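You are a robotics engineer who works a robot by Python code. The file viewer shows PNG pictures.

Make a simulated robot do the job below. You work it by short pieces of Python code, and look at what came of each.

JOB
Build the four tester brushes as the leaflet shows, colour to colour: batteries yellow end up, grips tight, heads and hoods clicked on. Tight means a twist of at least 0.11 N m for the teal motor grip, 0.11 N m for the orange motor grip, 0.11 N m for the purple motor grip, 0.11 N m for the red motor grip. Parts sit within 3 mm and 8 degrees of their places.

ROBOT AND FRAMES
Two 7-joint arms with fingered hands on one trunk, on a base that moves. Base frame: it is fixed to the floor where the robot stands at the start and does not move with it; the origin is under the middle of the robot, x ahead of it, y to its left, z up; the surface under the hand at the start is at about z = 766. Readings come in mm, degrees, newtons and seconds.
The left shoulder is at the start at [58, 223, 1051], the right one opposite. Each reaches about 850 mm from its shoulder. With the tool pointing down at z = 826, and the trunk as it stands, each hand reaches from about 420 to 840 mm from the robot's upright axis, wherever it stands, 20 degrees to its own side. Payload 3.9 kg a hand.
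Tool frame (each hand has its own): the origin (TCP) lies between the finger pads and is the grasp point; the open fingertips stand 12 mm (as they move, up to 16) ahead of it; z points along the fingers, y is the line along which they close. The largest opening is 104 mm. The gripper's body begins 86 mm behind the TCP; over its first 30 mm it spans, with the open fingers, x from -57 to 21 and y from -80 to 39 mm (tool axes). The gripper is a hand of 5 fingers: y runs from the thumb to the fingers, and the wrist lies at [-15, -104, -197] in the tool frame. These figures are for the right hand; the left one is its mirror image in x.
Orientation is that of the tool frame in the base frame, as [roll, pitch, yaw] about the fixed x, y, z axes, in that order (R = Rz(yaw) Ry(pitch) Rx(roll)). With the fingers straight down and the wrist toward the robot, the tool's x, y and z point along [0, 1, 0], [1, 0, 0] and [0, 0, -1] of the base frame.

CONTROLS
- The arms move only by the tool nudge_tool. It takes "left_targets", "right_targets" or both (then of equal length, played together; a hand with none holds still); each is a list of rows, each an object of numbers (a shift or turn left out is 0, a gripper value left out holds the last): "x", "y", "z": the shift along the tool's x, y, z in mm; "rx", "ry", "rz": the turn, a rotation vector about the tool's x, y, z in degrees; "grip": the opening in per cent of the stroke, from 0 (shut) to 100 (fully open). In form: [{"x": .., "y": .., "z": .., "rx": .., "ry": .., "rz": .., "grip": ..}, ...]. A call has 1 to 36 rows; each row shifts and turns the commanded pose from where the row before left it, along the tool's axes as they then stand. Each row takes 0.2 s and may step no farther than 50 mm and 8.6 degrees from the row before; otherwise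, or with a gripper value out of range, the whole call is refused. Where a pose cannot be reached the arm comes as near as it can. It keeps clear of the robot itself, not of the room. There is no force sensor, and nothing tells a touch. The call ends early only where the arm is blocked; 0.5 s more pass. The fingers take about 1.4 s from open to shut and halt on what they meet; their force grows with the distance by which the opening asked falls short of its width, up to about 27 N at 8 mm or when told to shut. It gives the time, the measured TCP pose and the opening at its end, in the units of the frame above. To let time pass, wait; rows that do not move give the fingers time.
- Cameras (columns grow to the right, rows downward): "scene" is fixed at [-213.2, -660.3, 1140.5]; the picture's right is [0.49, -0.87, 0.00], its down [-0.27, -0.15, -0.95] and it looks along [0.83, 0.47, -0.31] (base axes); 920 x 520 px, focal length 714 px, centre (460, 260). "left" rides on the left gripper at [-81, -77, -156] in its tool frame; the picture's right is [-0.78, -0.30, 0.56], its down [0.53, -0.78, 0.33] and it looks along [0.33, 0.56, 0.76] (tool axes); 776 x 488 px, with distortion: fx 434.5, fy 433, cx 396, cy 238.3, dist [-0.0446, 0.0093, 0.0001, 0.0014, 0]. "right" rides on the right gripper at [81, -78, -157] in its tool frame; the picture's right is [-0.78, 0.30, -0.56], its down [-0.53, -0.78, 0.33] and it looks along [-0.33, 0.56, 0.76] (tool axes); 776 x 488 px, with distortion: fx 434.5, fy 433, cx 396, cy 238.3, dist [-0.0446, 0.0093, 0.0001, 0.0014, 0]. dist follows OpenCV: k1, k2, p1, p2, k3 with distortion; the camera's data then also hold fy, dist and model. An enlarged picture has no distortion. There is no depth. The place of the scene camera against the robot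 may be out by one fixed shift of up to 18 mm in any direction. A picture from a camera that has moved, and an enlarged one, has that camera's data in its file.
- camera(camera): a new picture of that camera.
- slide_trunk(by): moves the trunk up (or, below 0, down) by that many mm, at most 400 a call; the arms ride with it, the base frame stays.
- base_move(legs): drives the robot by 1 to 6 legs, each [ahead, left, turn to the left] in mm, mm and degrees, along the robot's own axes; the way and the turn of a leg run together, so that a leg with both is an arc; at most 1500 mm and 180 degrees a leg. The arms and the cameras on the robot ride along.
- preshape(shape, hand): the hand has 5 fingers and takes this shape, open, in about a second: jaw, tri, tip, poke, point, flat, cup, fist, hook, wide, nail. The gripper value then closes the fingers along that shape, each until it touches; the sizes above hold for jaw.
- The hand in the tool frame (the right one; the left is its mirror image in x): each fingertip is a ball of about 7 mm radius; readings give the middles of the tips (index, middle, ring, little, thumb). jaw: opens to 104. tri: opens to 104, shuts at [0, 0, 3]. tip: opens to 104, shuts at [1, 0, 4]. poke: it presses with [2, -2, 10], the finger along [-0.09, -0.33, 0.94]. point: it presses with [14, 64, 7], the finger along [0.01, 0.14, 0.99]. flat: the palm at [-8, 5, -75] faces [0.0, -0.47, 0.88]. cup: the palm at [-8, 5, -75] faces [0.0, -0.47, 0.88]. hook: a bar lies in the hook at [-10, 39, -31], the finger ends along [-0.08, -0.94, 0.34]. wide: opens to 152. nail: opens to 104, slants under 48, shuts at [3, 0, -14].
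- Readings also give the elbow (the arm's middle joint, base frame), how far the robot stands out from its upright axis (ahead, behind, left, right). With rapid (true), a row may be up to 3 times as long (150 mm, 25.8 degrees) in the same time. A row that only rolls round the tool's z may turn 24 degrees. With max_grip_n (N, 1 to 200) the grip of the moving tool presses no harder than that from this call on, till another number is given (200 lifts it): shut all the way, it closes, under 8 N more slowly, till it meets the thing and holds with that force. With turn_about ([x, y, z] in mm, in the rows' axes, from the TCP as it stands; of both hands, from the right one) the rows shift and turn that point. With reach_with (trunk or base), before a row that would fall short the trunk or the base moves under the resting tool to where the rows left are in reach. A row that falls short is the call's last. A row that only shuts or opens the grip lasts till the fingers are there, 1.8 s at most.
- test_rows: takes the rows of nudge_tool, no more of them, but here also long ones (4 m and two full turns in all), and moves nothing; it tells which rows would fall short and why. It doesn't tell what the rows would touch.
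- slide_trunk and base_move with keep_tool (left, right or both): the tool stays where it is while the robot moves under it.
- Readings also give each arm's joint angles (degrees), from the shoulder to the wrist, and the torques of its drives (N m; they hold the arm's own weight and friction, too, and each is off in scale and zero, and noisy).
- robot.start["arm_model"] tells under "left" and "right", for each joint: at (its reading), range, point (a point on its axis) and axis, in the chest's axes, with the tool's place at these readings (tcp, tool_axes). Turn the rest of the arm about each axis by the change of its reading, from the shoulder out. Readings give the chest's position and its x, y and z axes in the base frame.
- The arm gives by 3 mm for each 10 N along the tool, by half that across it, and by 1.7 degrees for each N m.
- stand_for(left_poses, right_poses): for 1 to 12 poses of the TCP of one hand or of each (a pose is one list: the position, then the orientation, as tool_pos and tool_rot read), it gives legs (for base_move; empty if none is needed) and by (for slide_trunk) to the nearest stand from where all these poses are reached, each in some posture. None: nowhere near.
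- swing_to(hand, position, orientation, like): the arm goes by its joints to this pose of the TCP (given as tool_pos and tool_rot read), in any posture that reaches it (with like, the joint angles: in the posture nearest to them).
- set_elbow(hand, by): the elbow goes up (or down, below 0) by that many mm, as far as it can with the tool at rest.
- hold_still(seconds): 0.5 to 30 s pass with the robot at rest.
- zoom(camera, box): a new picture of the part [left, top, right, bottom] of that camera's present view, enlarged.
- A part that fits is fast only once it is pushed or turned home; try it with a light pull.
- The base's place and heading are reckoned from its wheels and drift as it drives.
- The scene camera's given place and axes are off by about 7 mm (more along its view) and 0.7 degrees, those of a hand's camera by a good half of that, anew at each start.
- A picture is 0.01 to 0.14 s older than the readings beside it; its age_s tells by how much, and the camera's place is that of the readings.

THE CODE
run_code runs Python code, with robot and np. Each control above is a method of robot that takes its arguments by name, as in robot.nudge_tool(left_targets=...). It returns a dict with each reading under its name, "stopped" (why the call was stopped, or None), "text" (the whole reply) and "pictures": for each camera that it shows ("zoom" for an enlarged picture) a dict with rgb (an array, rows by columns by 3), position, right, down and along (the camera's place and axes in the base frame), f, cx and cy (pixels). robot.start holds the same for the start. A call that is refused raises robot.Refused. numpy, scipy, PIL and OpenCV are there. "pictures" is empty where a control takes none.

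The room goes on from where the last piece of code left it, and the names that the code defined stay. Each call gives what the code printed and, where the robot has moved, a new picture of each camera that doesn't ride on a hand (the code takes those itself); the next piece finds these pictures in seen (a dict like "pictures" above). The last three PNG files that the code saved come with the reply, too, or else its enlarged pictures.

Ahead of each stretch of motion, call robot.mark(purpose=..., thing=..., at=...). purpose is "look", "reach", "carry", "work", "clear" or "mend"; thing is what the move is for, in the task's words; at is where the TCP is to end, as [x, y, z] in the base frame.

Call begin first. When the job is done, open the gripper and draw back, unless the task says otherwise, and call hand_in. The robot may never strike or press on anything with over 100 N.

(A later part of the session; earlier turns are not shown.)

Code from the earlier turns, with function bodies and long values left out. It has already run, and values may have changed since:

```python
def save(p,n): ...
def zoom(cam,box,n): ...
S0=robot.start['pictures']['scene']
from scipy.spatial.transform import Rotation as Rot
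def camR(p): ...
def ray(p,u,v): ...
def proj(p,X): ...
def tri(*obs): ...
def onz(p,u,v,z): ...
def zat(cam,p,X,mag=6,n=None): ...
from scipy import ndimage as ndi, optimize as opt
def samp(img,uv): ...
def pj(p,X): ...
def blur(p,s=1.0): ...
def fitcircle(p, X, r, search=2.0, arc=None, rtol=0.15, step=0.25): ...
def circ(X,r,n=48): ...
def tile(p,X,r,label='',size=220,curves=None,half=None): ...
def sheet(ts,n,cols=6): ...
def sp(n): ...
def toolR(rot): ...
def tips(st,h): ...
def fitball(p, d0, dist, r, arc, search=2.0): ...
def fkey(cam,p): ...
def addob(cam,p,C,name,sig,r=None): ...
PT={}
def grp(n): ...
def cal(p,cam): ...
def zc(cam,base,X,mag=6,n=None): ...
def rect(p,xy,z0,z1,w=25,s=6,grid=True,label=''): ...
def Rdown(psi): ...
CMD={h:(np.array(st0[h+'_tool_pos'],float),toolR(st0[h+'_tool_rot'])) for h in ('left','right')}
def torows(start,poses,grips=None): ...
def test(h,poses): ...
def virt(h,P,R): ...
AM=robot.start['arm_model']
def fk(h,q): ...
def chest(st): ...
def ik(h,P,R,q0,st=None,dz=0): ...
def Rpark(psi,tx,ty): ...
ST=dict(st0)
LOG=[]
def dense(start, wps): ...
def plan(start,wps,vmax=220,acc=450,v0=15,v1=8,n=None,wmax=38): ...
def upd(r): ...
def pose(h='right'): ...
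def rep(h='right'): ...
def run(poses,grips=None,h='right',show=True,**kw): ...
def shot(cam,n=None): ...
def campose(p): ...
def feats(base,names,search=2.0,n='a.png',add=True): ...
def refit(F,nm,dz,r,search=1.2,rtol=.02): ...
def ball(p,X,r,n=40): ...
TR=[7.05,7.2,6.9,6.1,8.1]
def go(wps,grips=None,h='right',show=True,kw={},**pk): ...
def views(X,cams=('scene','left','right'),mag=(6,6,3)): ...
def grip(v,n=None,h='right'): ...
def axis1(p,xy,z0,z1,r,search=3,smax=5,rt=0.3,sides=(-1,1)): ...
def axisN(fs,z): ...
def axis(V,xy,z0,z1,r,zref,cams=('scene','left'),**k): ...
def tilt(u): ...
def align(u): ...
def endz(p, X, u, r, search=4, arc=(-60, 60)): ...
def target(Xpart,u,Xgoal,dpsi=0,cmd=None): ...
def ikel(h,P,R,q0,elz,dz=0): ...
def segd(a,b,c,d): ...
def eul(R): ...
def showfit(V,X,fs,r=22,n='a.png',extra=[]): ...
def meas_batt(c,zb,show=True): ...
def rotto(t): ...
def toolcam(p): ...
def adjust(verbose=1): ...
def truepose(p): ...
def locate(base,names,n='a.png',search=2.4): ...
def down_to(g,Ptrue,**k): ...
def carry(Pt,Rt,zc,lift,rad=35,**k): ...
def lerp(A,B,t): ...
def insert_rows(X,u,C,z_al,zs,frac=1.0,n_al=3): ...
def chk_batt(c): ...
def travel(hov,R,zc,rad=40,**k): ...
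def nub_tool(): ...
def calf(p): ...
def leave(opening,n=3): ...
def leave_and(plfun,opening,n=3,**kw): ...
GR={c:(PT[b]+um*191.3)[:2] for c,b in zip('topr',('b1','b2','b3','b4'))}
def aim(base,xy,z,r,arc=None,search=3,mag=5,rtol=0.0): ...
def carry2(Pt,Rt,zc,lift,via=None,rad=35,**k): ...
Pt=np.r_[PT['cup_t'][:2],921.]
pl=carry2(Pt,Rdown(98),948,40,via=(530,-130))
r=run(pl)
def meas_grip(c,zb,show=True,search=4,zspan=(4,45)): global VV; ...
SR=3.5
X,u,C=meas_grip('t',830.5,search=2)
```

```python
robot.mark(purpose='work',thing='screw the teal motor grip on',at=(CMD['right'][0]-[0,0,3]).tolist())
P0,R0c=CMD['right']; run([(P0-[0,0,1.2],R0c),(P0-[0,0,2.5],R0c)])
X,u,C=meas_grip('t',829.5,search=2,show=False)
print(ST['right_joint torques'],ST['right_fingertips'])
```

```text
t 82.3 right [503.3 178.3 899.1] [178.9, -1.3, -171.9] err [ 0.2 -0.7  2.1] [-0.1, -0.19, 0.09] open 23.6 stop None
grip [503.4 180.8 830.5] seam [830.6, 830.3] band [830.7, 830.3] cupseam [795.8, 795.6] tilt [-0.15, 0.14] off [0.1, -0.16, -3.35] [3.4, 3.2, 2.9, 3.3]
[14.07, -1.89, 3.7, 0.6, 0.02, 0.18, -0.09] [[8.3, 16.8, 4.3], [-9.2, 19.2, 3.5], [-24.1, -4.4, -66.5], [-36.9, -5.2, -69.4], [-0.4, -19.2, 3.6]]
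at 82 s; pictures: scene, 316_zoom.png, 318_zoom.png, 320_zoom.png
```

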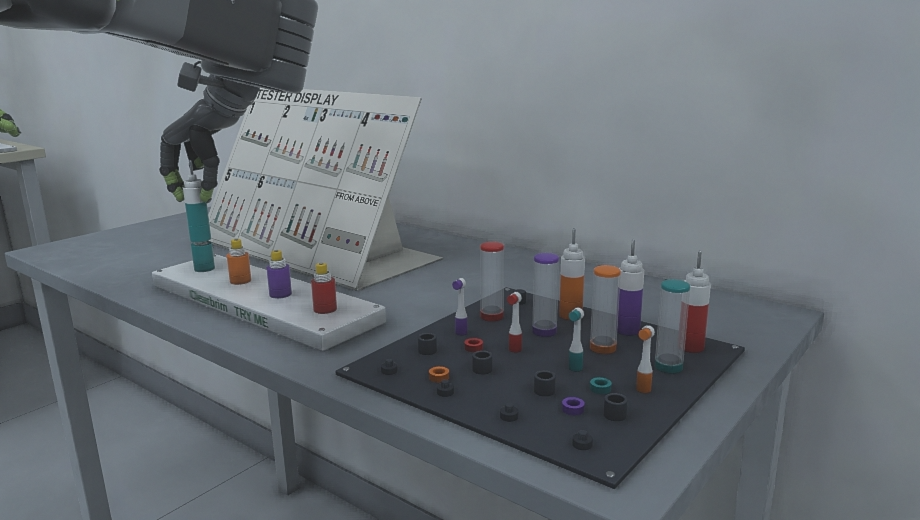

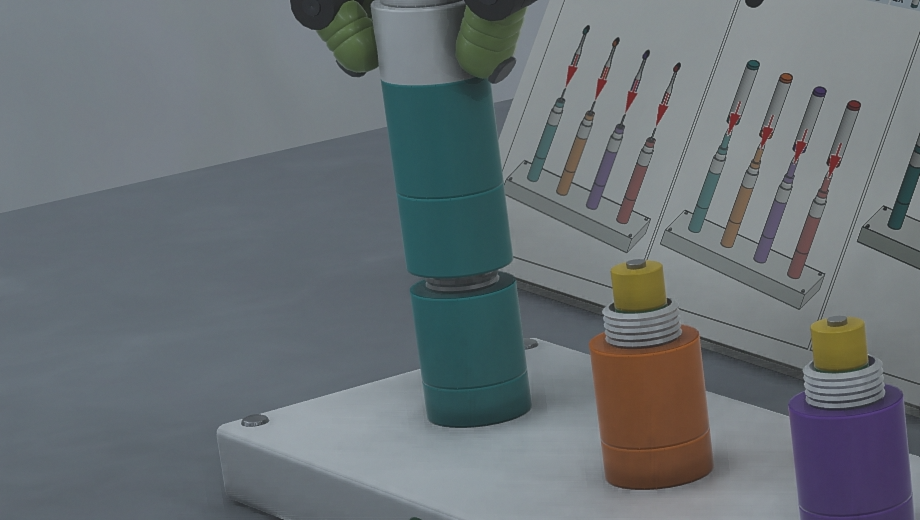

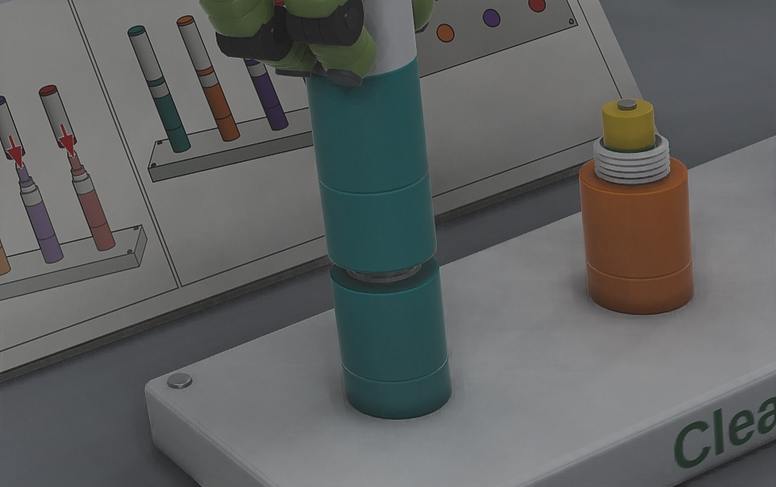

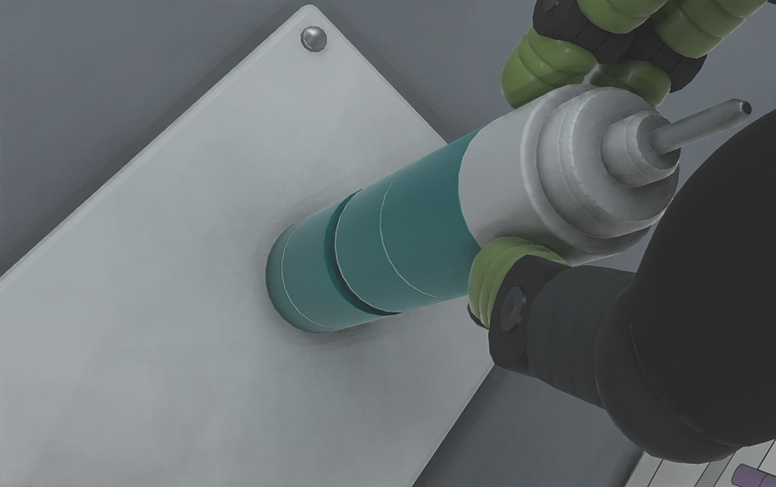

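```python
def twist_poses(c,deg,dz=0,step=8.4,ctr=None):
    P0,R0c=CMD['right']; A=np.r_[PT['cup_'+c][:2] if ctr is None else ctr,0]
    n=int(np.ceil(abs(deg)/step+1.0)); w=np.ones(n); w[0]=w[-1]=0.5; a=np.cumsum(w)/w.sum(); out=[]
    for t in a:
        Q=Rot.from_euler('z',-deg*t,degrees=True).as_matrix(); out.append((A+Q@(P0-A)+[0,0,dz*t],Q@R0c))
    return out
pl=twist_poses('t',113,-0.3); t=test('right',pl); print(t['text'][:100])
if 'every row' in t['text']:
    r=run(pl); X,u,C=meas_grip('t',829.5,search=2); print(ST['right_joint torques'],ST['right_fingertips'],ST['right_joint angles'],r.get("right joints allow a turn about the tool's z of"))
```

```text
every row is in reach
right fingertips at the last pose, as now bent (base frame): [[520.0, 183.0, 8
t 85.6 right [503.5 181.4 897.7] [178.7, -1.8, 75.3] err [1.9 1.2 1. ] [0.29, -0.16, 0.28] open 24.2 stop None
grip [503.4 180.8 830. ] seam [830.0, 829.9] band [830.1, 829.8] cupseam [795.8, 795.4] tilt [-0.11, 0.1] off [0.14, -0.17, -3.85] [3.4, 4.4, 3.0, 3.8]
[11.69, -2.02, 4.56, 0.97, 0.39, -1.0, -0.19] [[10.2, 17.8, 3.7], [-7.4, 19.9, 4.9], [-24.1, -4.4, -66.5], [-36.9, -5.2, -69.4], [0.2, -18.2, 2.8]] [78.7, -16.8, -91.9, 62.2, 39.7, -87.9, 97.2] [10.0, -130.0]
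at 86 s; pictures: scene, a.png
```

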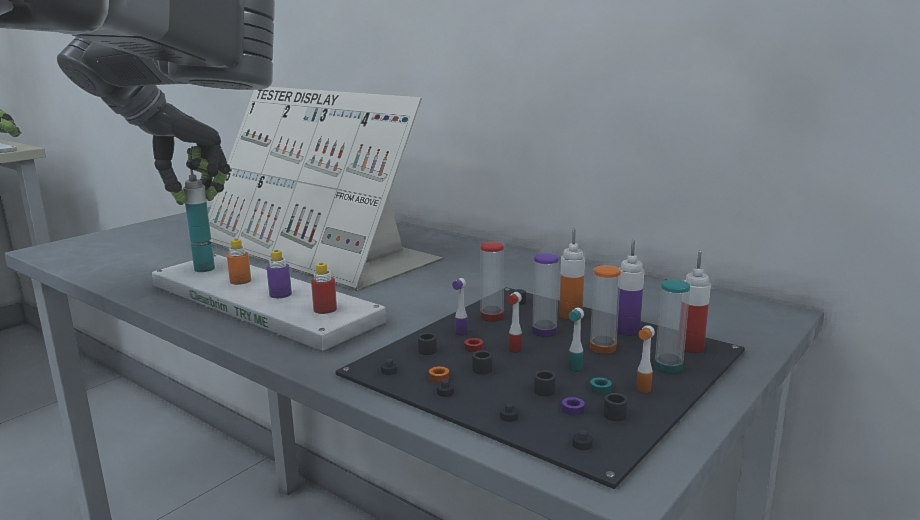

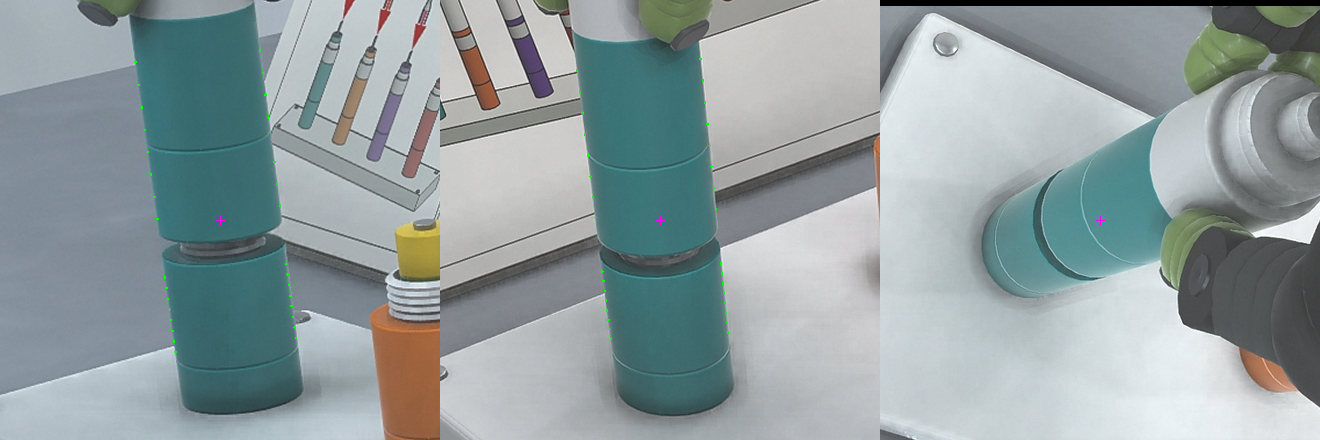

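```python
def ringprof(p,xy,z0,z1,r=14.85,arc=(-55,55),step=0.05):
    img=p['rgb'].astype(np.float32); a0=np.arctan2(*(p['position'][:2]-np.array(xy[:2]))[[1,0]]); a=a0+np.radians(np.linspace(*arc,80))
    z=np.arange(z0,z1,step); X=np.r_[xy[:2],0]+r*np.c_[np.cos(a),np.sin(a),0*a][None]+z[:,None,None]*[0,0,1]
    I=samp(img,pj(p,X)); return z,I
def gap(c,n='a.png',zb=None):
    cup=PT['cup_'+c]; p=zc('scene',S0,np.r_[cup[:2],835]); f=axis1(p,cup,798,818,14.85,smax=0,rt=.2,search=1.5); xy=cup+f['e']*f['q'][0]
    z,I=ringprof(p,xy,790,892); m=I.mean(1); G=np.linalg.norm(np.gradient(ndi.gaussian_filter1d(m,2,axis=0),axis=0),axis=1)
    L=ndi.gaussian_filter1d(m.sum(1),2); ridge=ndi.gaussian_filter1d(m.sum(1),16)-L
    def pk(v,a,b):
        s=(z>a)&(z<b); return round(float(z[s][v[s].argmax()]),2)
    out=dict(cupseam=pk(ridge,793,798),shoulder=pk(G,822,825.7),seam=pk(ridge,846,856),band=pk(G,878,890)); print(out)
    if n: rect(p,xy,815,860,w=20,s=12).save(n)
    return out
gp=gap('t')
```

```text
{'cupseam': 796.35, 'shoulder': 824.0, 'seam': 853.95, 'band': 887.55}
at 86 s; pictures: a.png
```

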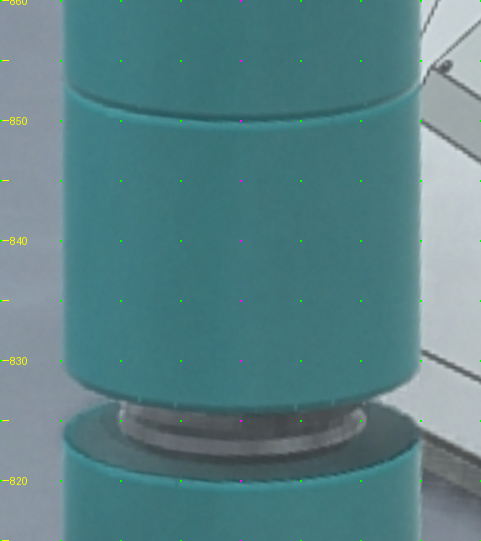

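```python
def psi_of(R): 
    y=R[:,1]; return np.degrees(np.arctan2(y[1],y[0]))
PSI={'now':-15.}
def rollsteps(deg,big):
    # eased steps; first and last stay under 8.4 degrees
    s=np.sign(deg); d=abs(deg); e=min(6.,d/4); n=max(1,int(np.ceil((d-2*e)/big-1e-9))); return [s*e]+[s*(d-2*e)/n]*n+[s*e]
def stroke_rows(xy,z,hi,lo,opening=45,back=21,fwd=13,dz=-0.7,close=True):
    P,R=CMD['right']; psi=PSI['now']; rows=[]
    if opening is not None:
        rows.append({'grip':opening}); Pn=np.r_[xy,z]; st=rollsteps(hi-psi,back)
        psi+=st[0]; rows+=torows((P,R),[(Pn,Rdown(psi))]); P,R=Pn,Rdown(psi)
        for s in st[1:]: rows.append({'rz':-float(s)}); psi+=s
        R=Rdown(psi)
        if close: rows.append({'grip':0})
    if lo is not None:
        st=rollsteps(lo-psi,fwd)
        for i,s in enumerate(st):
            row={'rz':-float(s)}
            if i==0 and dz: row['z']=-dz; P=P+R@[0,0,-dz]
            rows.append(row); psi+=s; R=R@Rot.from_euler('z',-s,degrees=True).as_matrix()
    return rows,(P,R),psi
def stroke(xy,z,hi,lo,**k):
    kw={'max_grip_n':k.pop('F')} if 'F' in k else {}
    rows,end,psi=stroke_rows(xy,z,hi,lo,**k)
    t=robot.test_rows(right_targets=rows)
    if 'every row' not in t['text']: print(t['text']); raise Exception('reach')
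    r=upd(robot.nudge_tool(right_targets=rows,**kw)); CMD['right']=end; PSI['now']=psi; rep()
    print('  torques',ST['right_joint torques'],'tips',[ST['right_fingertips'][i] for i in (0,1,4)],r.get("right joints allow a turn about the tool's z of"))
    if r['stopped']: print(r['text']); raise Exception('stopped')
    return r
XY=PT['cup_t'][:2]+[-0.3,0]
stroke(XY,898.5,104,-20); gp=gap('t')
```

```text
t 92.3 right [504.1 180.9 896.8] [179.5, -0.4, 69.7] err [ 1.7  0.8 -1. ] [0.2, -0.61, -0.3] open 21.5 stop None
  torques [14.08, -1.75, 4.76, 0.23, -0.43, -1.41, -0.18] tips [[9.7, 16.6, 4.6], [-9.1, 19.7, 4.0], [1.6, -19.4, 2.7]] [0.0, -130.0]
{'cupseam': 796.35, 'shoulder': 824.0, 'seam': 853.25, 'band': 886.9}
at 92 s; pictures: scene, a.png
```

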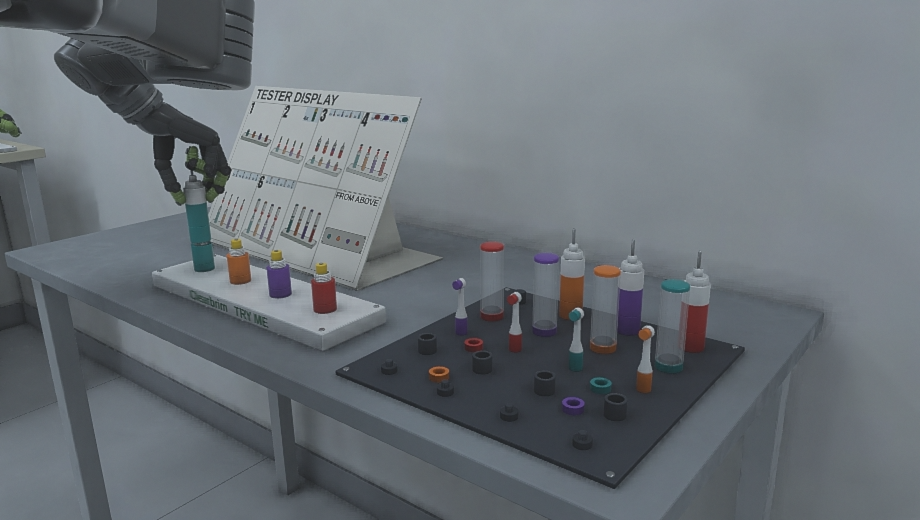

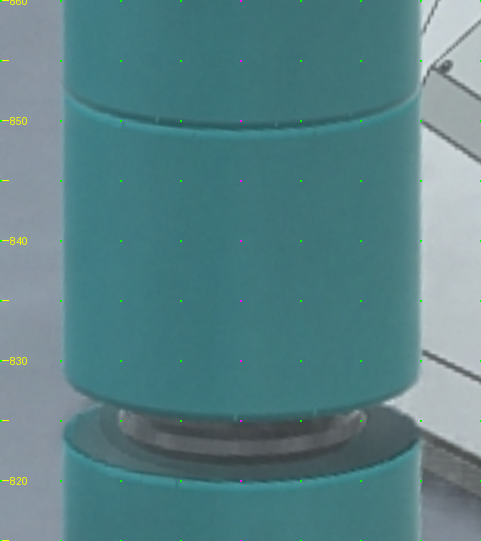

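```python
def gap(c,n=None):
    cup=PT['cup_'+c]; p=zc('scene',S0,np.r_[cup[:2],838]); f=axis1(p,cup,798,818,14.85,smax=0,rt=.2,search=1.5); xy=cup+f['e']*f['q'][0]
    z,I=ringprof(p,xy,790,892); m=I.mean(1); G=np.linalg.norm(np.gradient(ndi.gaussian_filter1d(m,2,axis=0),axis=0),axis=1)
    L=ndi.gaussian_filter1d(m.sum(1),2); ridge=ndi.gaussian_filter1d(m.sum(1),16)-L
    def pk(v,a,b):
        s=(z>a)&(z<b); return round(float(z[s][v[s].argmax()]),2)
    out=dict(cupseam=pk(ridge,793,798),shoulder=pk(G,822,825.7),seam=pk(ridge,846,856),band=pk(G,879,890)); out['gap']=round(out['seam']-out['cupseam']-51.65,2); print('  ',out)
    if n: rect(p,xy,815,860,w=20,s=12).save(n)
    return out
g0=gap('t')
for i in range(6):
    stroke(XY,824+g0['gap']+68.7,104,-20); g1=gap('t','a.png')
    adv=g0['gap']-g1['gap']; g0=g1
    if adv<0.45 or g1['gap']<1.0: break
```

```text
{'cupseam': 796.35, 'shoulder': 824.0, 'seam': 853.3, 'band': 886.9, 'gap': 5.3}
t 99.4 right [504.7 180.  896.1] [179.8, -0.3, 70.2] err [ 2.3 -0.1 -1.2] [0.21, -0.29, 0.2] open 20.6 stop None
  torques [13.69, -1.9, 5.13, 1.08, -0.29, -0.99, -0.11] tips [[9.7, 16.6, 4.6], [-7.7, 18.0, 5.0], [1.2, -18.9, 2.8]] [0.0, -130.0]
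   {'cupseam': 796.35, 'shoulder': 824.0, 'seam': 852.6, 'band': 886.2, 'gap': 4.6}
t 106.6 right [504.6 179.7 895.9] [179.6, -0.3, 70.0] err [ 2.2 -0.4 -0.7] [0.15, -0.48, -0.0] open 22.0 stop None
  torques [14.9, -2.47, 5.19, 1.47, -0.16, -1.01, -0.18] tips [[9.7, 16.6, 4.6], [-8.9, 17.8, 2.9], [0.6, -19.1, 2.9]] [0.0, -130.0]
   {'cupseam': 796.35, 'shoulder': 824.0, 'seam': 851.9, 'band': 885.5, 'gap': 3.9}
t 113.9 right [503.9 179.8 894.9] [179.9, -0.3, 70.2] err [ 1.5 -0.3 -1. ] [0.25, -0.2, 0.2] open 21.1 stop None
  torques [13.76, -3.14, 5.06, 1.07, -0.08, -0.84, -0.1] tips [[9.0, 17.2, 4.2], [-8.7, 17.8, 5.2], [-0.1, -20.3, 2.8]] [0.0, -130.0]
   {'cupseam': 796.35, 'shoulder': 824.0, 'seam': 851.2, 'band': 884.85, 'gap': 3.2}
t 120.9 right [503.2 180.  894.7] [179.7, 0.1, 69.9] err [ 0.8 -0.1 -0.5] [-0.2, -0.25, -0.1] open 21.1 stop None
  torques [14.17, -2.41, 5.38, 0.88, -0.34, -0.81, -0.05] tips [[10.4, 17.0, 3.8], [-8.7, 17.8, 5.2], [1.3, -18.7, 2.5]] [0.0, -130.0]
   {'cupseam': 796.35, 'shoulder': 824.0, 'seam': 850.55, 'band': 884.15, 'gap': 2.55}
t 128.3 right [503.2 182.1 893.6] [179.8, -0.6, 70.4] err [ 0.8  2.  -0.9] [0.5, -0.39, 0.4] open 21.7 stop None
  torques [13.66, -2.76, 4.56, 0.7, -0.23, -1.01, -0.19] tips [[9.0, 16.9, 4.1], [-9.4, 18.4, 4.4], [1.3, -18.7, 2.5]] [0.0, -130.0]
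   {'cupseam': 796.35, 'shoulder': 824.0, 'seam': 849.8, 'band': 883.45, 'gap': 1.8}
t 135.5 right [502.8 181.5 893. ] [179.9, 0.0, 70.1] err [ 0.4  1.4 -0.8] [-0.03, -0.09, 0.1] open 22.2 stop None
  torques [15.6, -2.4, 5.52, 0.93, -0.59, -0.95, -0.07] tips [[9.3, 17.8, 4.6], [-9.0, 18.8, 4.2], [1.3, -18.7, 2.5]] [0.0, -130.0]
   {'cupseam': 796.35, 'shoulder': 824.0, 'seam': 849.15, 'band': 882.75, 'gap': 1.15}
at 135 s; pictures: scene, a.png
```

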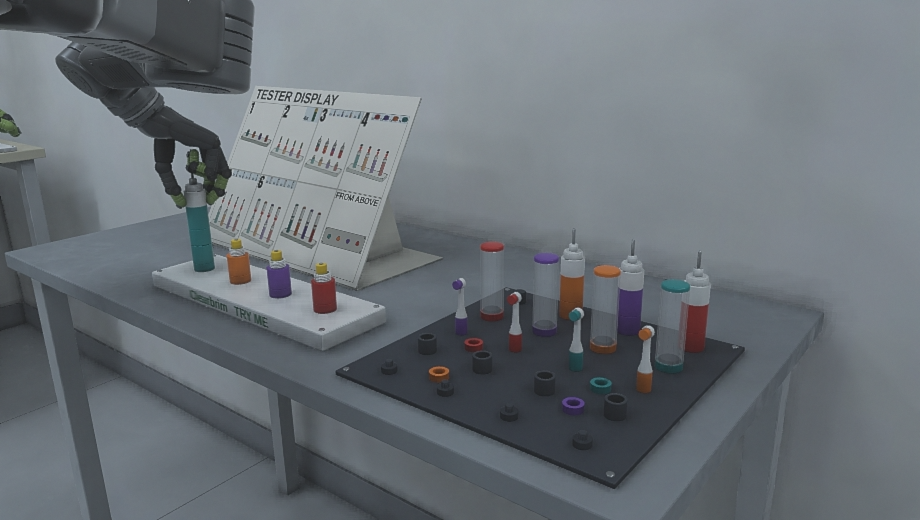

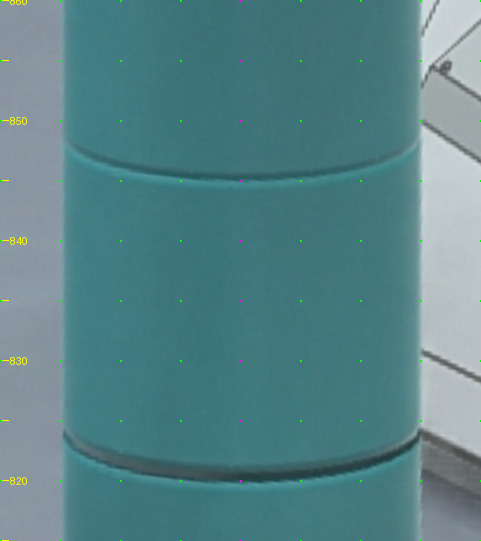

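```python
stroke(XY,824+g0['gap']+68.7,104,-20); g0=gap('t','a.png')
```

```text
t 142.7 right [503.8 184.4 893.5] [179.7, -0.6, 70.9] err [1.4 4.3 0.4] [0.47, -0.48, 0.9] open 21.7 stop None
  torques [13.81, -0.11, 4.71, -0.22, -0.31, -2.29, -0.03] tips [[10.1, 14.9, 3.2], [-8.2, 20.0, 4.7], [-3.4, -19.3, 2.0]] [0.0, -130.0]
   {'cupseam': 796.35, 'shoulder': 824.0, 'seam': 848.55, 'band': 882.15, 'gap': 0.55}
at 143 s; pictures: scene, a.png
```

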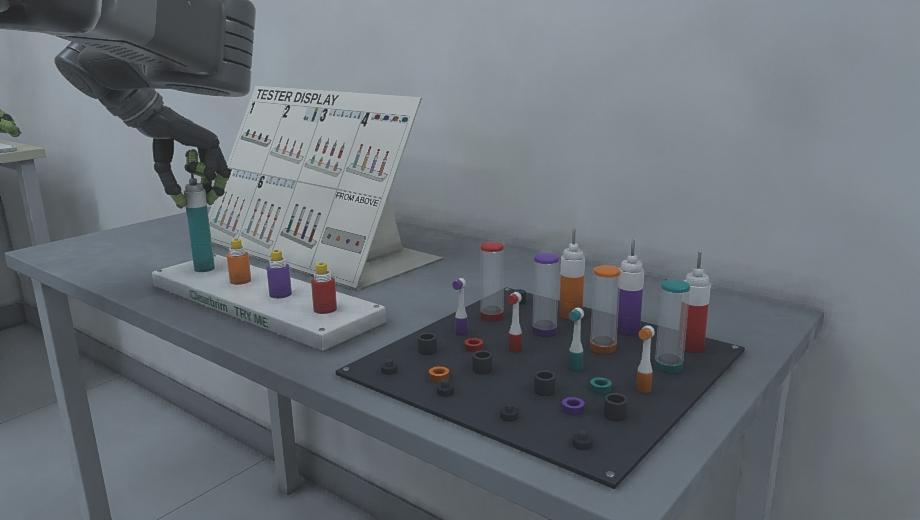

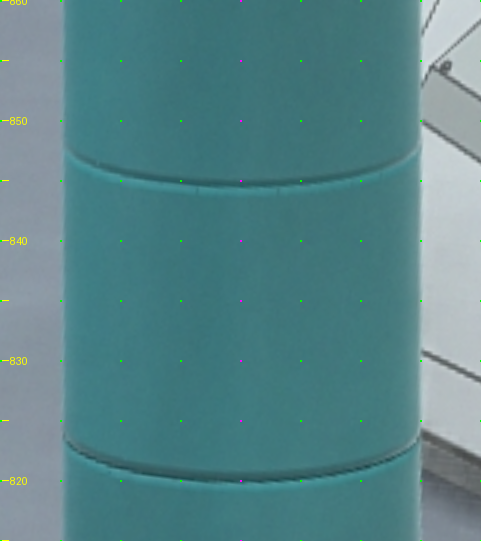

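```python
def jac(q,ref,st=None):
    cp,cr=chest(st or ST); m=AM['right']; R=np.eye(3); t=np.zeros(3); J=[]
    for i in range(7):
        a=np.array(m['axis'][i],float); a/=np.linalg.norm(a); p=np.array(m['point'][i],float)
        aw=cr@R@a; pw=cp+cr@(R@p+t); J.append(np.r_[np.cross(aw,(ref-pw)/1000),aw])
        Ri=Rot.from_rotvec(a*np.radians(q[i]-m['at'][i])).as_matrix(); t=t+R@(p-Ri@p); R=R@Ri
    return np.array(J)
def wrench(dt,sig=np.array([.8,.6,.4,.4,.15,.12,.035]),ref=None):
    ref=pose()[0] if ref is None else ref
    J=jac(ST['right_joint angles'],ref); A=np.r_[J/sig[:,None],np.diag(1/np.array([15,15,15,.12,.12,2.]))]
    w=np.linalg.lstsq(A,np.r_[dt/sig,np.zeros(6)],rcond=None)[0]; sd=np.sqrt(np.diag(np.linalg.inv(A.T@A))); return w,sd
Ls=[l for l in LOG if 'right_joint torques' in l][-8:]
TQ=np.array([l['right_joint torques'] for l in Ls]); base=TQ[:-1].mean(0); ref=np.r_[PT['cup_t'][:2],890]
print(jac(ST['right_joint angles'],ref).round(2).tolist())
for t in TQ:
    w,sd=wrench(t-base,ref=ref); print(np.round(w,2).tolist())
print('sd',sd.round(2).tolist()); print([l['right_joint angles'] for l in Ls][-3:])
V=views(ref,mag=(6,6,2.5)); sheet([tile(p,ref,30,size=440,curves=[]) for p in V.values()],'a.png')
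```

```text
[[0.3, 0.0, 0.48, -0.0, -1.0, 0.01], [0.38, -0.54, -0.1, -0.25, -0.01, -0.97], [-0.01, 0.16, 0.2, 0.91, 0.34, -0.24], [-0.26, 0.24, 0.07, 0.25, 0.01, 0.97], [-0.2, 0.04, -0.11, 0.23, 0.97, -0.07], [0.04, 0.22, -0.0, 0.78, -0.14, 0.6], [0.02, 0.03, 0.01, 0.58, -0.19, -0.79]]
[0.17, -1.72, -0.12, -0.02, -0.01, -0.01]
[0.14, -0.04, -0.54, 0.02, -0.0, -0.01]
[-1.01, -0.15, 1.0, 0.02, 0.01, 0.06]
[-0.49, 0.92, -0.83, -0.01, 0.0, -0.02]
[0.63, 0.82, -0.2, 0.01, 0.02, -0.04]
[0.01, -0.04, -1.36, -0.03, -0.03, 0.05]
[0.55, 0.21, 2.06, 0.01, 0.01, -0.03]
[-1.22, -4.65, 0.62, -0.0, 0.0, -0.34]
sd [0.8, 0.69, 1.13, 0.12, 0.11, 0.08]
[[77.2, -19.9, -90.1, 56.4, 39.0, -90.4, 97.7], [77.6, -20.4, -90.7, 55.6, 39.9, -90.6, 97.7], [77.0, -19.9, -90.0, 56.4, 38.6, -90.1, 97.3]]
at 143 s; pictures: a.png
```

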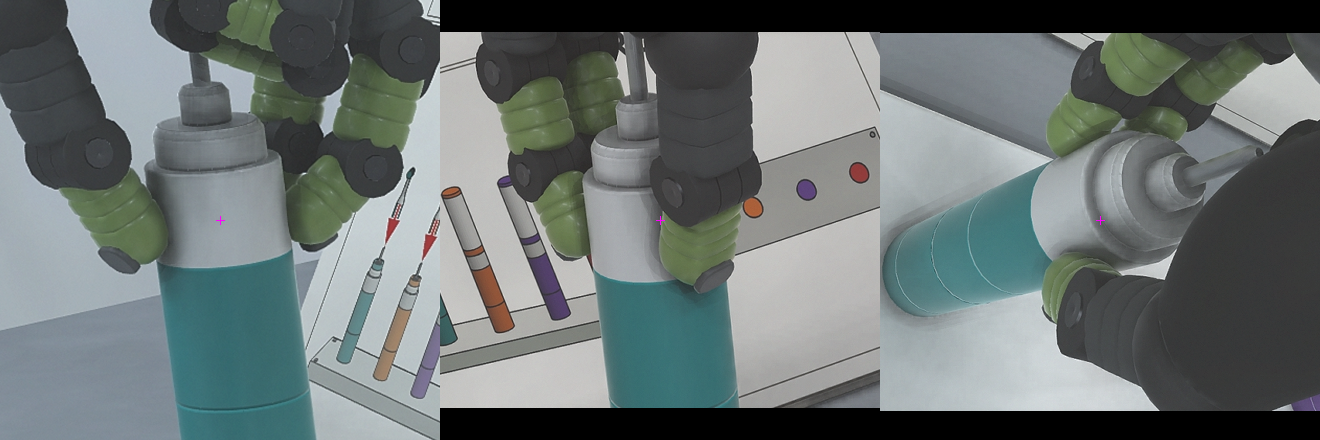

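```python
def travel2(hov,R,zup,zc,via=None,rad=45,**k):
    # straight up to zup (clear of the part), then over to hov
    P0=CMD['right'][0]; hov=np.array(hov,float)
    wps=[(np.r_[P0[:2],zup-12],CMD['right'][1],0.01),(np.r_[P0[:2],zup+14],None,26)]+([(np.array(via,float),None,120)] if via is not None else [])+[(np.r_[hov[:2],zc],R,min(rad,zc-hov[2])),(hov,None)]
    pl=plan(CMD['right'],wps,**k); t=test('right',pl)
    if 'every row' not in t['text']: print(t['text']); raise Exception('reach')
    return pl
hov=np.r_[GR['o'],902]; pl=travel2(hov,Rdown(40),956,925,via=(535,-120,960))
robot.mark(purpose='reach',thing='orange motor grip',at=[*hov[:2],835]); leave_and(pl,48); print(ST['right_joint angles'])
Rb=shot('right'); off,t1,P=aim(Rb,GR['o'],823,14.9,arc=(-80,80))
def tipcheck(xy,z):
    zs=zc('scene',S0,np.r_[xy[:2],z]); T=tips(ST,'right'); return tile(zs,np.r_[xy[:2],z],28,size=400,curves=[ball(zs,T[i],TR[i]) for i in (0,1,4)])
sheet([t1,tipcheck(GR['o'],885)],'a.png'); g0=gap('t','b.png')
```

```text
t 148.2 right [ 624.5 -355.9  903.7] [-179.9, 0.0, 130.5] err [ 1.9 -0.5  1.7] [-0.06, 0.08, 0.5] open 49.6 stop None
[76.3, 45.7, -76.4, 51.8, 104.7, -56.3, -43.7]
circle [ 624.  -357.4  823. ] 14.9 7.4 tcp [ 626.6 -356.6  902.5] offset [-2.57, -0.85]
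   {'cupseam': 796.35, 'shoulder': 824.0, 'seam': 848.6, 'band': 882.2, 'gap': 0.6}
at 148 s; pictures: scene, a.png, b.png
```

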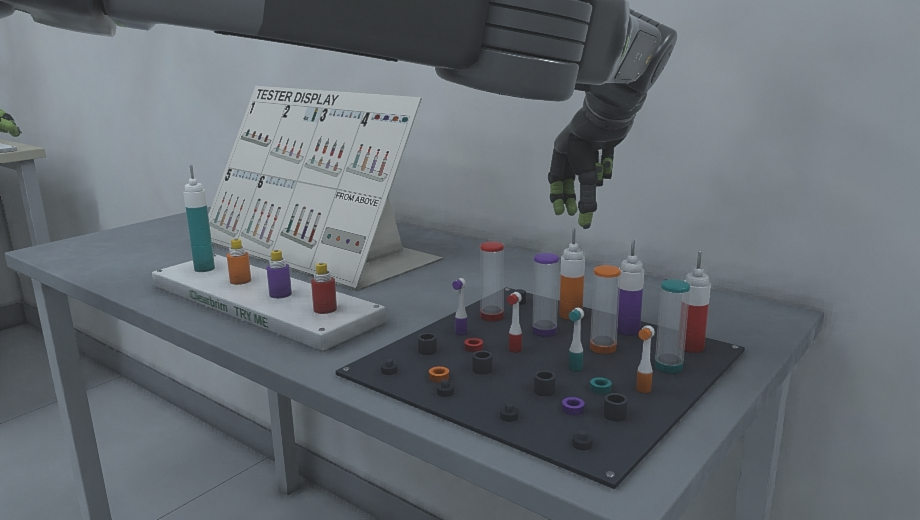

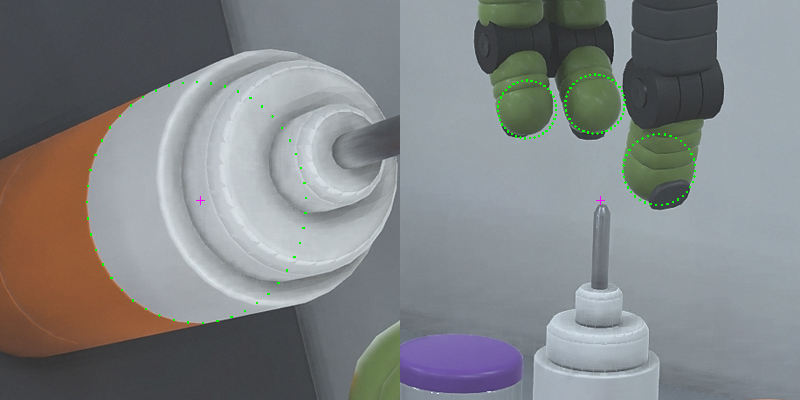

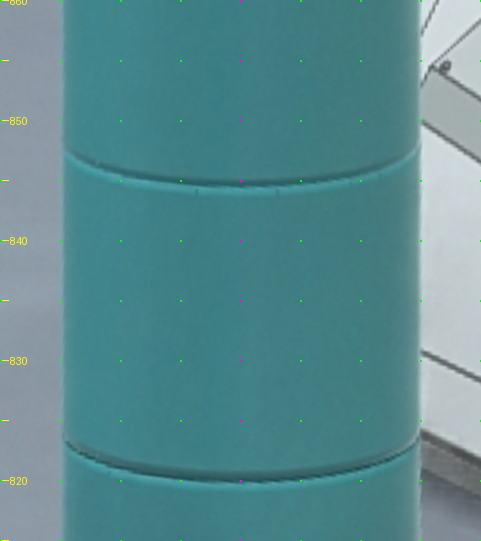

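```python
def resync(P=None,R=None):
    Pm,Rm=pose(); CMD['right']=(np.array(Pm if P is None else P,float),Rm if R is None else R)
resync([625.0,-355.5,903.0],Rdown(40.4))
g=np.r_[GR['o'],835.5]
go([(g+[0,0,35],Rdown(40),15),(g,None)],vmax=130,acc=280)
grip(0,12)
V=views(g-[0,0,8],cams=('scene','right'),mag=(6,2.5)); sheet([tile(p,g-[0,0,0],36,size=440,curves=[]) for p in V.values()],'a.png')
for psi in (110,120,125,130,135):
    print(psi,test('right',[([620,-355,950],Rdown(40)),([520,-100,950],Rdown(80)),(np.r_[PT['cup_o'][:2],920],Rdown(psi)),(np.r_[PT['cup_o'][:2],895],Rdown(psi))])['text'][:60].replace('\n',' '))
for psi in (-30,-40,-50,-60):
    print(psi,test('right',[([620,-355,950],Rdown(40)),([520,-100,950],Rdown(40)),(np.r_[PT['cup_o'][:2],895],Rdown(40)),(np.r_[PT['cup_o'][:2],895],Rdown(psi))])['text'][:60].replace('\n',' '))
```

```text
t 149.6 right [ 623.1 -354.5  834.8] [-179.9, 0.0, 130.0] err [ 0.5  0.9 -0.7] [-0.06, 0.08, -0.0] open 49.6 stop None
t 151.4 right [ 622.9 -354.6  834.8] [-179.8, 0.2, 129.9] err [ 0.3  0.8 -0.7] [-0.28, 0.02, -0.1] open 24.2 stop None
[[8.8, 17.5, 3.6], [-8.2, 17.9, 4.6], [-24.6, -6.4, -55.4], [-35.6, -9.0, -63.1], [-0.1, -20.8, 2.7]]
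110 every row is in reach right fingertips at the last pose, as 
120 every row is in reach right fingertips at the last pose, as 
125 every row is in reach right fingertips at the last pose, as 
130 every row is in reach right fingertips at the last pose, as 
135 every row is in reach right fingertips at the last pose, as 
-30 every row is in reach right fingertips at the last pose, as 
-40 every row is in reach right fingertips at the last pose, as 
-50 every row is in reach right fingertips at the last pose, as 
-60 every row is in reach right fingertips at the last pose, as
at 151 s; pictures: scene, a.png
```

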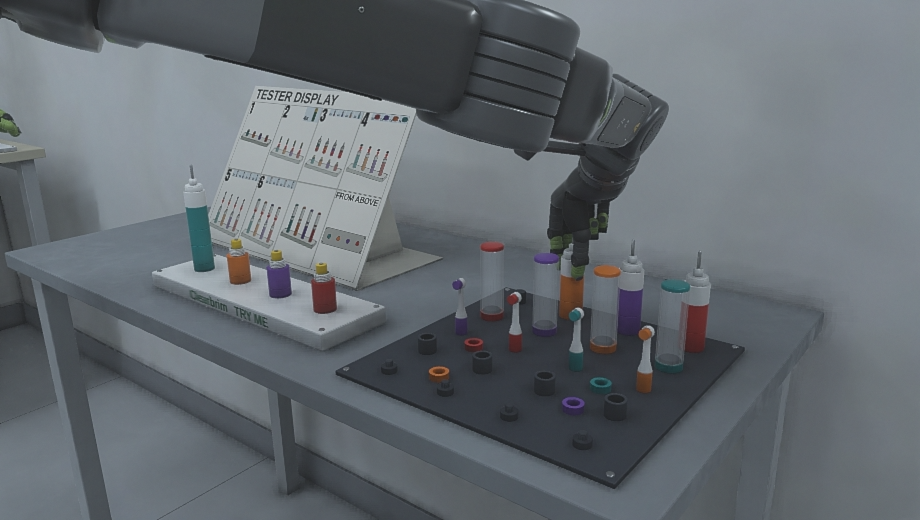

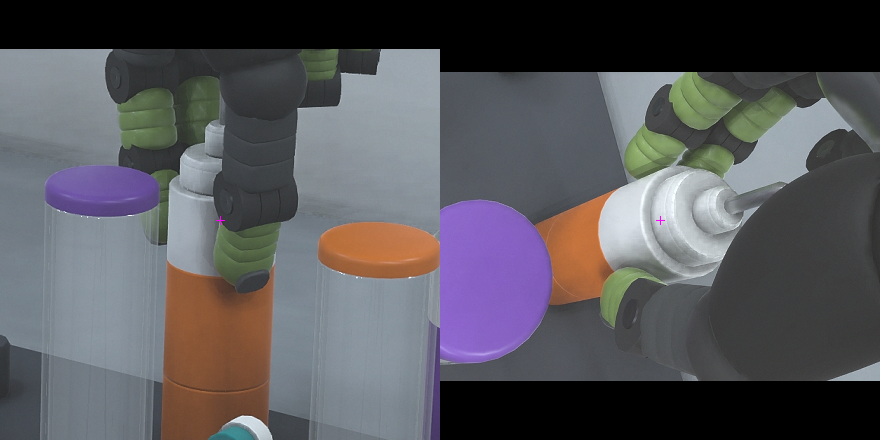

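```python
Pt=np.r_[PT['cup_o'][:2],920.]
pl=carry2(Pt,Rdown(130),948,40,via=(520,-150),wmax=41); print(len(pl))
robot.mark(purpose='carry',thing='orange motor grip to the orange base',at=[*Pt[:2],898]); r=run(pl); print(ST['right_joint angles'],r.get("right joints allow a turn about the tool's z of"))
X,u,C=meas_grip('o',851)
```

```text
17
t 155.3 right [490.3  91.4 919.8] [-179.9, -0.2, -140.3] err [ 2.1 -0.2 -0.2] [-0.2, 0.09, -0.3] open 22.6 stop None
[81.7, -3.9, -83.3, 41.2, 114.9, -84.9, -87.5] [210.0, -10.0]
grip [492.7  93.1 851. ] seam [851.3, 850.7] band [851.4, 850.6] cupseam [795.2, 794.9] tilt [-0.25, 0.32] off [2.74, -0.23, 17.2] [4.3, 3.1, 3.7, 4.0]
at 155 s; pictures: scene, a.png
```

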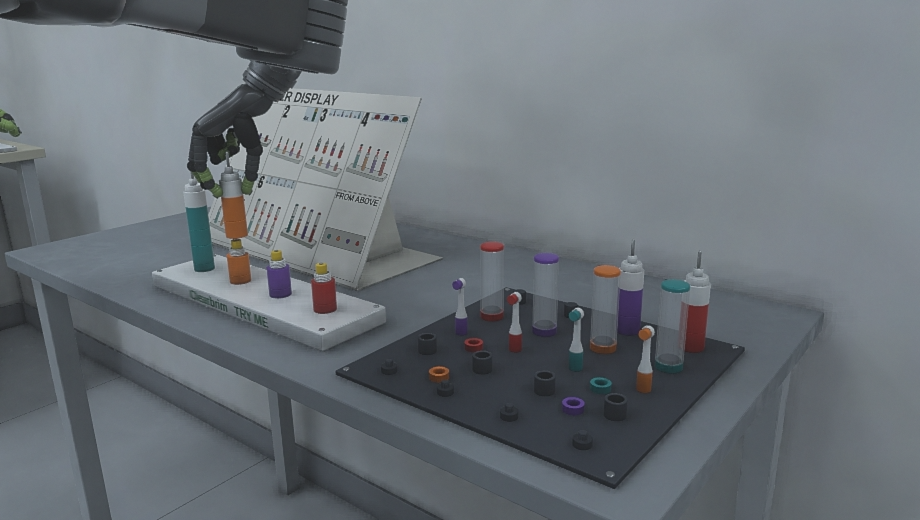

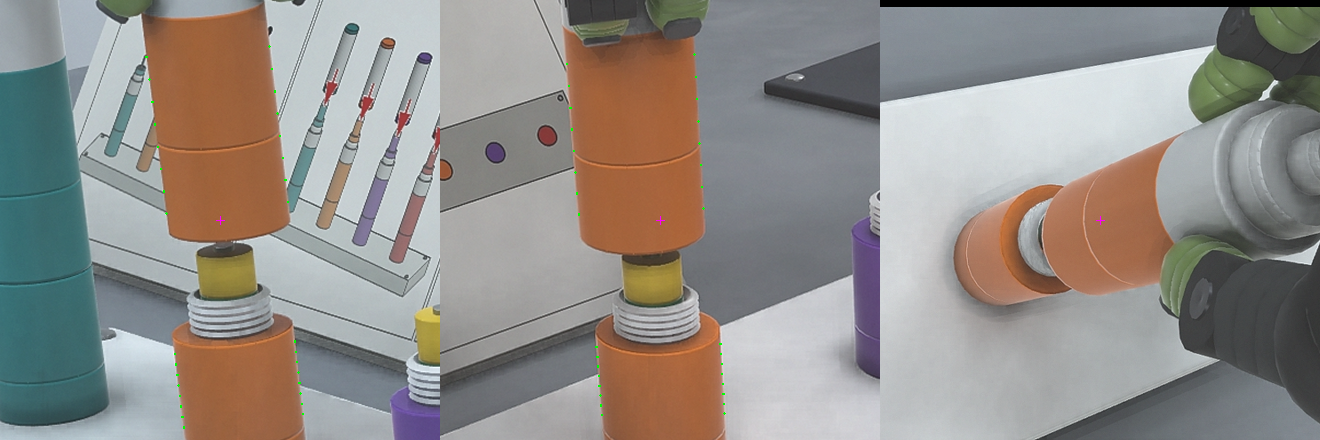

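```python
run(insert_rows(X,u,C,846.5,[842.5,839,836.5,835.5]))
X,u,C=meas_grip('o',835.5,search=2.5)
```

```text
t 157.1 right [486.3  92.6 903.1] [179.7, -0.1, -139.9] err [ 0.5  1.2 -1.4] [-0.15, 0.02, 0.1] open 22.6 stop None
grip [489.8  95.1 834.6] seam [834.9, 834.4] band [835.0, 834.2] cupseam [795.3, 795.0] tilt [0.14, 0.15] off [-0.03, 1.89, 0.85] [4.3, 3.0, 3.7, 3.8]
at 157 s; pictures: scene, a.png
```

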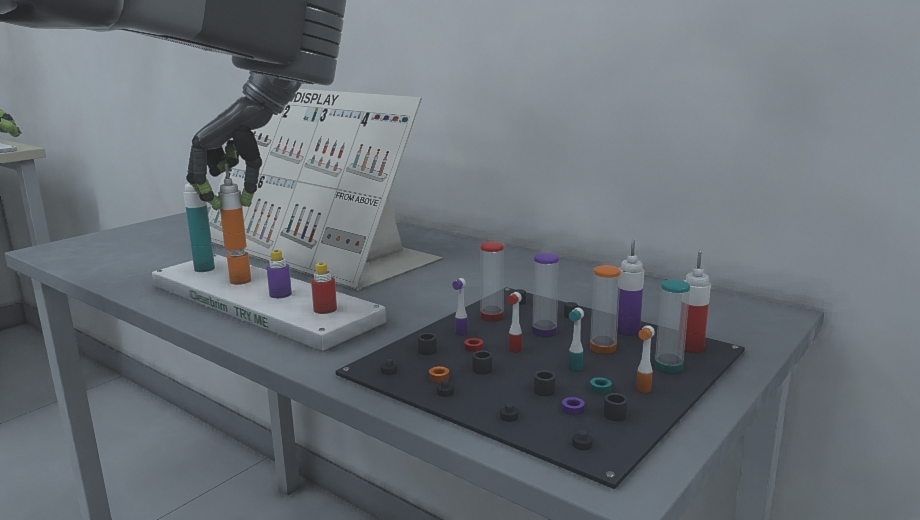

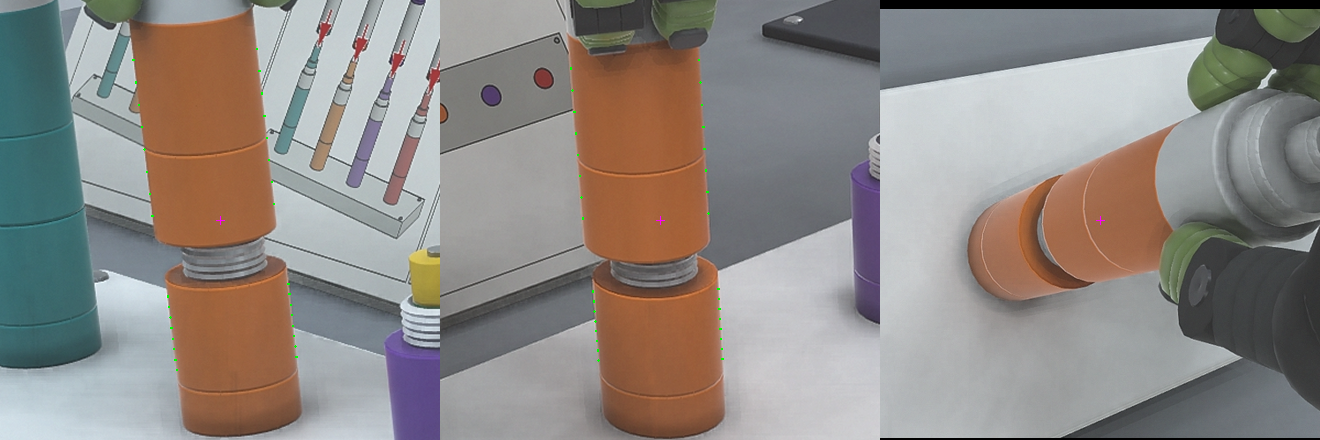

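```python
run(insert_rows(X,u,C,834.3,[833.3,832,830.3,828.6,827.5],frac=0,n_al=2))
X,u,C=meas_grip('o',830.5,search=2); print(ST['right_joint torques']); g0=gap('o')
```

```text
t 158.7 right [487.2  88.8 899.5] [179.5, -0.1, -139.9] err [ 1.4 -0.7  2.1] [0.0, 0.15, 0.1] open 22.6 stop None
grip [489.6  93.  830.6] seam [830.8, 830.4] band [830.8, 830.1] cupseam [795.2, 795.0] tilt [0.24, 0.26] off [-0.24, -0.18, -3.2] [4.1, 3.0, 3.7, 3.7]
[14.69, -0.78, 4.1, 0.59, 0.15, 0.22, -0.07]
   {'cupseam': 796.25, 'shoulder': 823.95, 'seam': 854.5, 'band': 888.15, 'gap': 6.6}
at 159 s; pictures: scene, a.png
```

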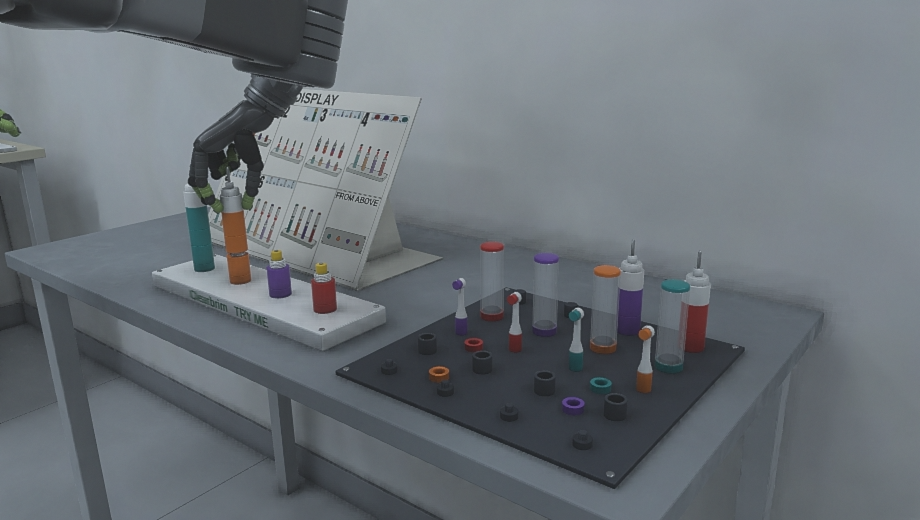

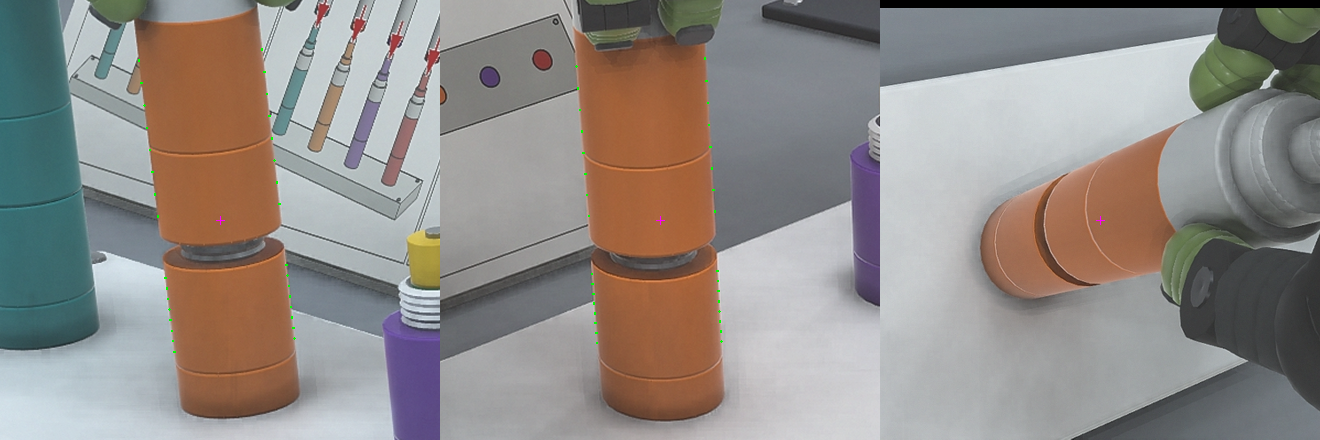

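```python
def part_off(c,zband):
    Rb=shot('right'); off,t1,P=aim(Rb,PT['cup_'+c],zband,14.9,arc=(-70,70),mag=3); return off
off=part_off('o',g0['band']-0.5); ctr=0.5*(CMD['right'][0][:2]+off)+0.5*PT['cup_o'][:2]; print(ctr,CMD['right'][0])
robot.mark(purpose='work',thing='screw the orange motor grip on',at=(CMD['right'][0]-[0,0,5]).tolist())
pl=twist_poses('o',185,-0.8,ctr=ctr); t=test('right',pl); print(t['text'][:100])
if 'every row' in t['text']:
    r=run(pl); PSI['now']=-55.; g0=gap('o','a.png'); print(ST['right_joint torques'],ST['right_fingertips'],ST['right_joint angles'],r.get("right joints allow a turn about the tool's z of"))
```

```text
circle [489.   92.2 887.6] 14.9 4.9 tcp [486.4  91.3 898.4] offset [2.51, 0.95]
[488.3  91. ] [485.8  89.5 897.4]
every row is in reach
right fingertips at the last pose, as now bent (base frame): [[507.0, 86.0, 89
t 163.9 right [492.4  92.7 897.3] [179.3, 0.0, 34.9] err [1.6 0.4 0.7] [-0.24, -0.18, -0.1] open 21.5 stop None
   {'cupseam': 796.25, 'shoulder': 823.95, 'seam': 853.5, 'band': 887.15, 'gap': 5.6}
[13.62, -2.94, 5.05, 1.34, -0.24, 0.17, 0.07] [[8.3, 15.0, 3.6], [-8.5, 17.3, 4.4], [-24.8, -4.0, -64.7], [-37.1, -5.6, -71.0], [-1.3, -20.1, 2.9]] [77.6, -15.4, -89.4, 58.7, 46.2, -110.0, 125.1] [20.0, -190.0]
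at 164 s; pictures: scene, a.png
```

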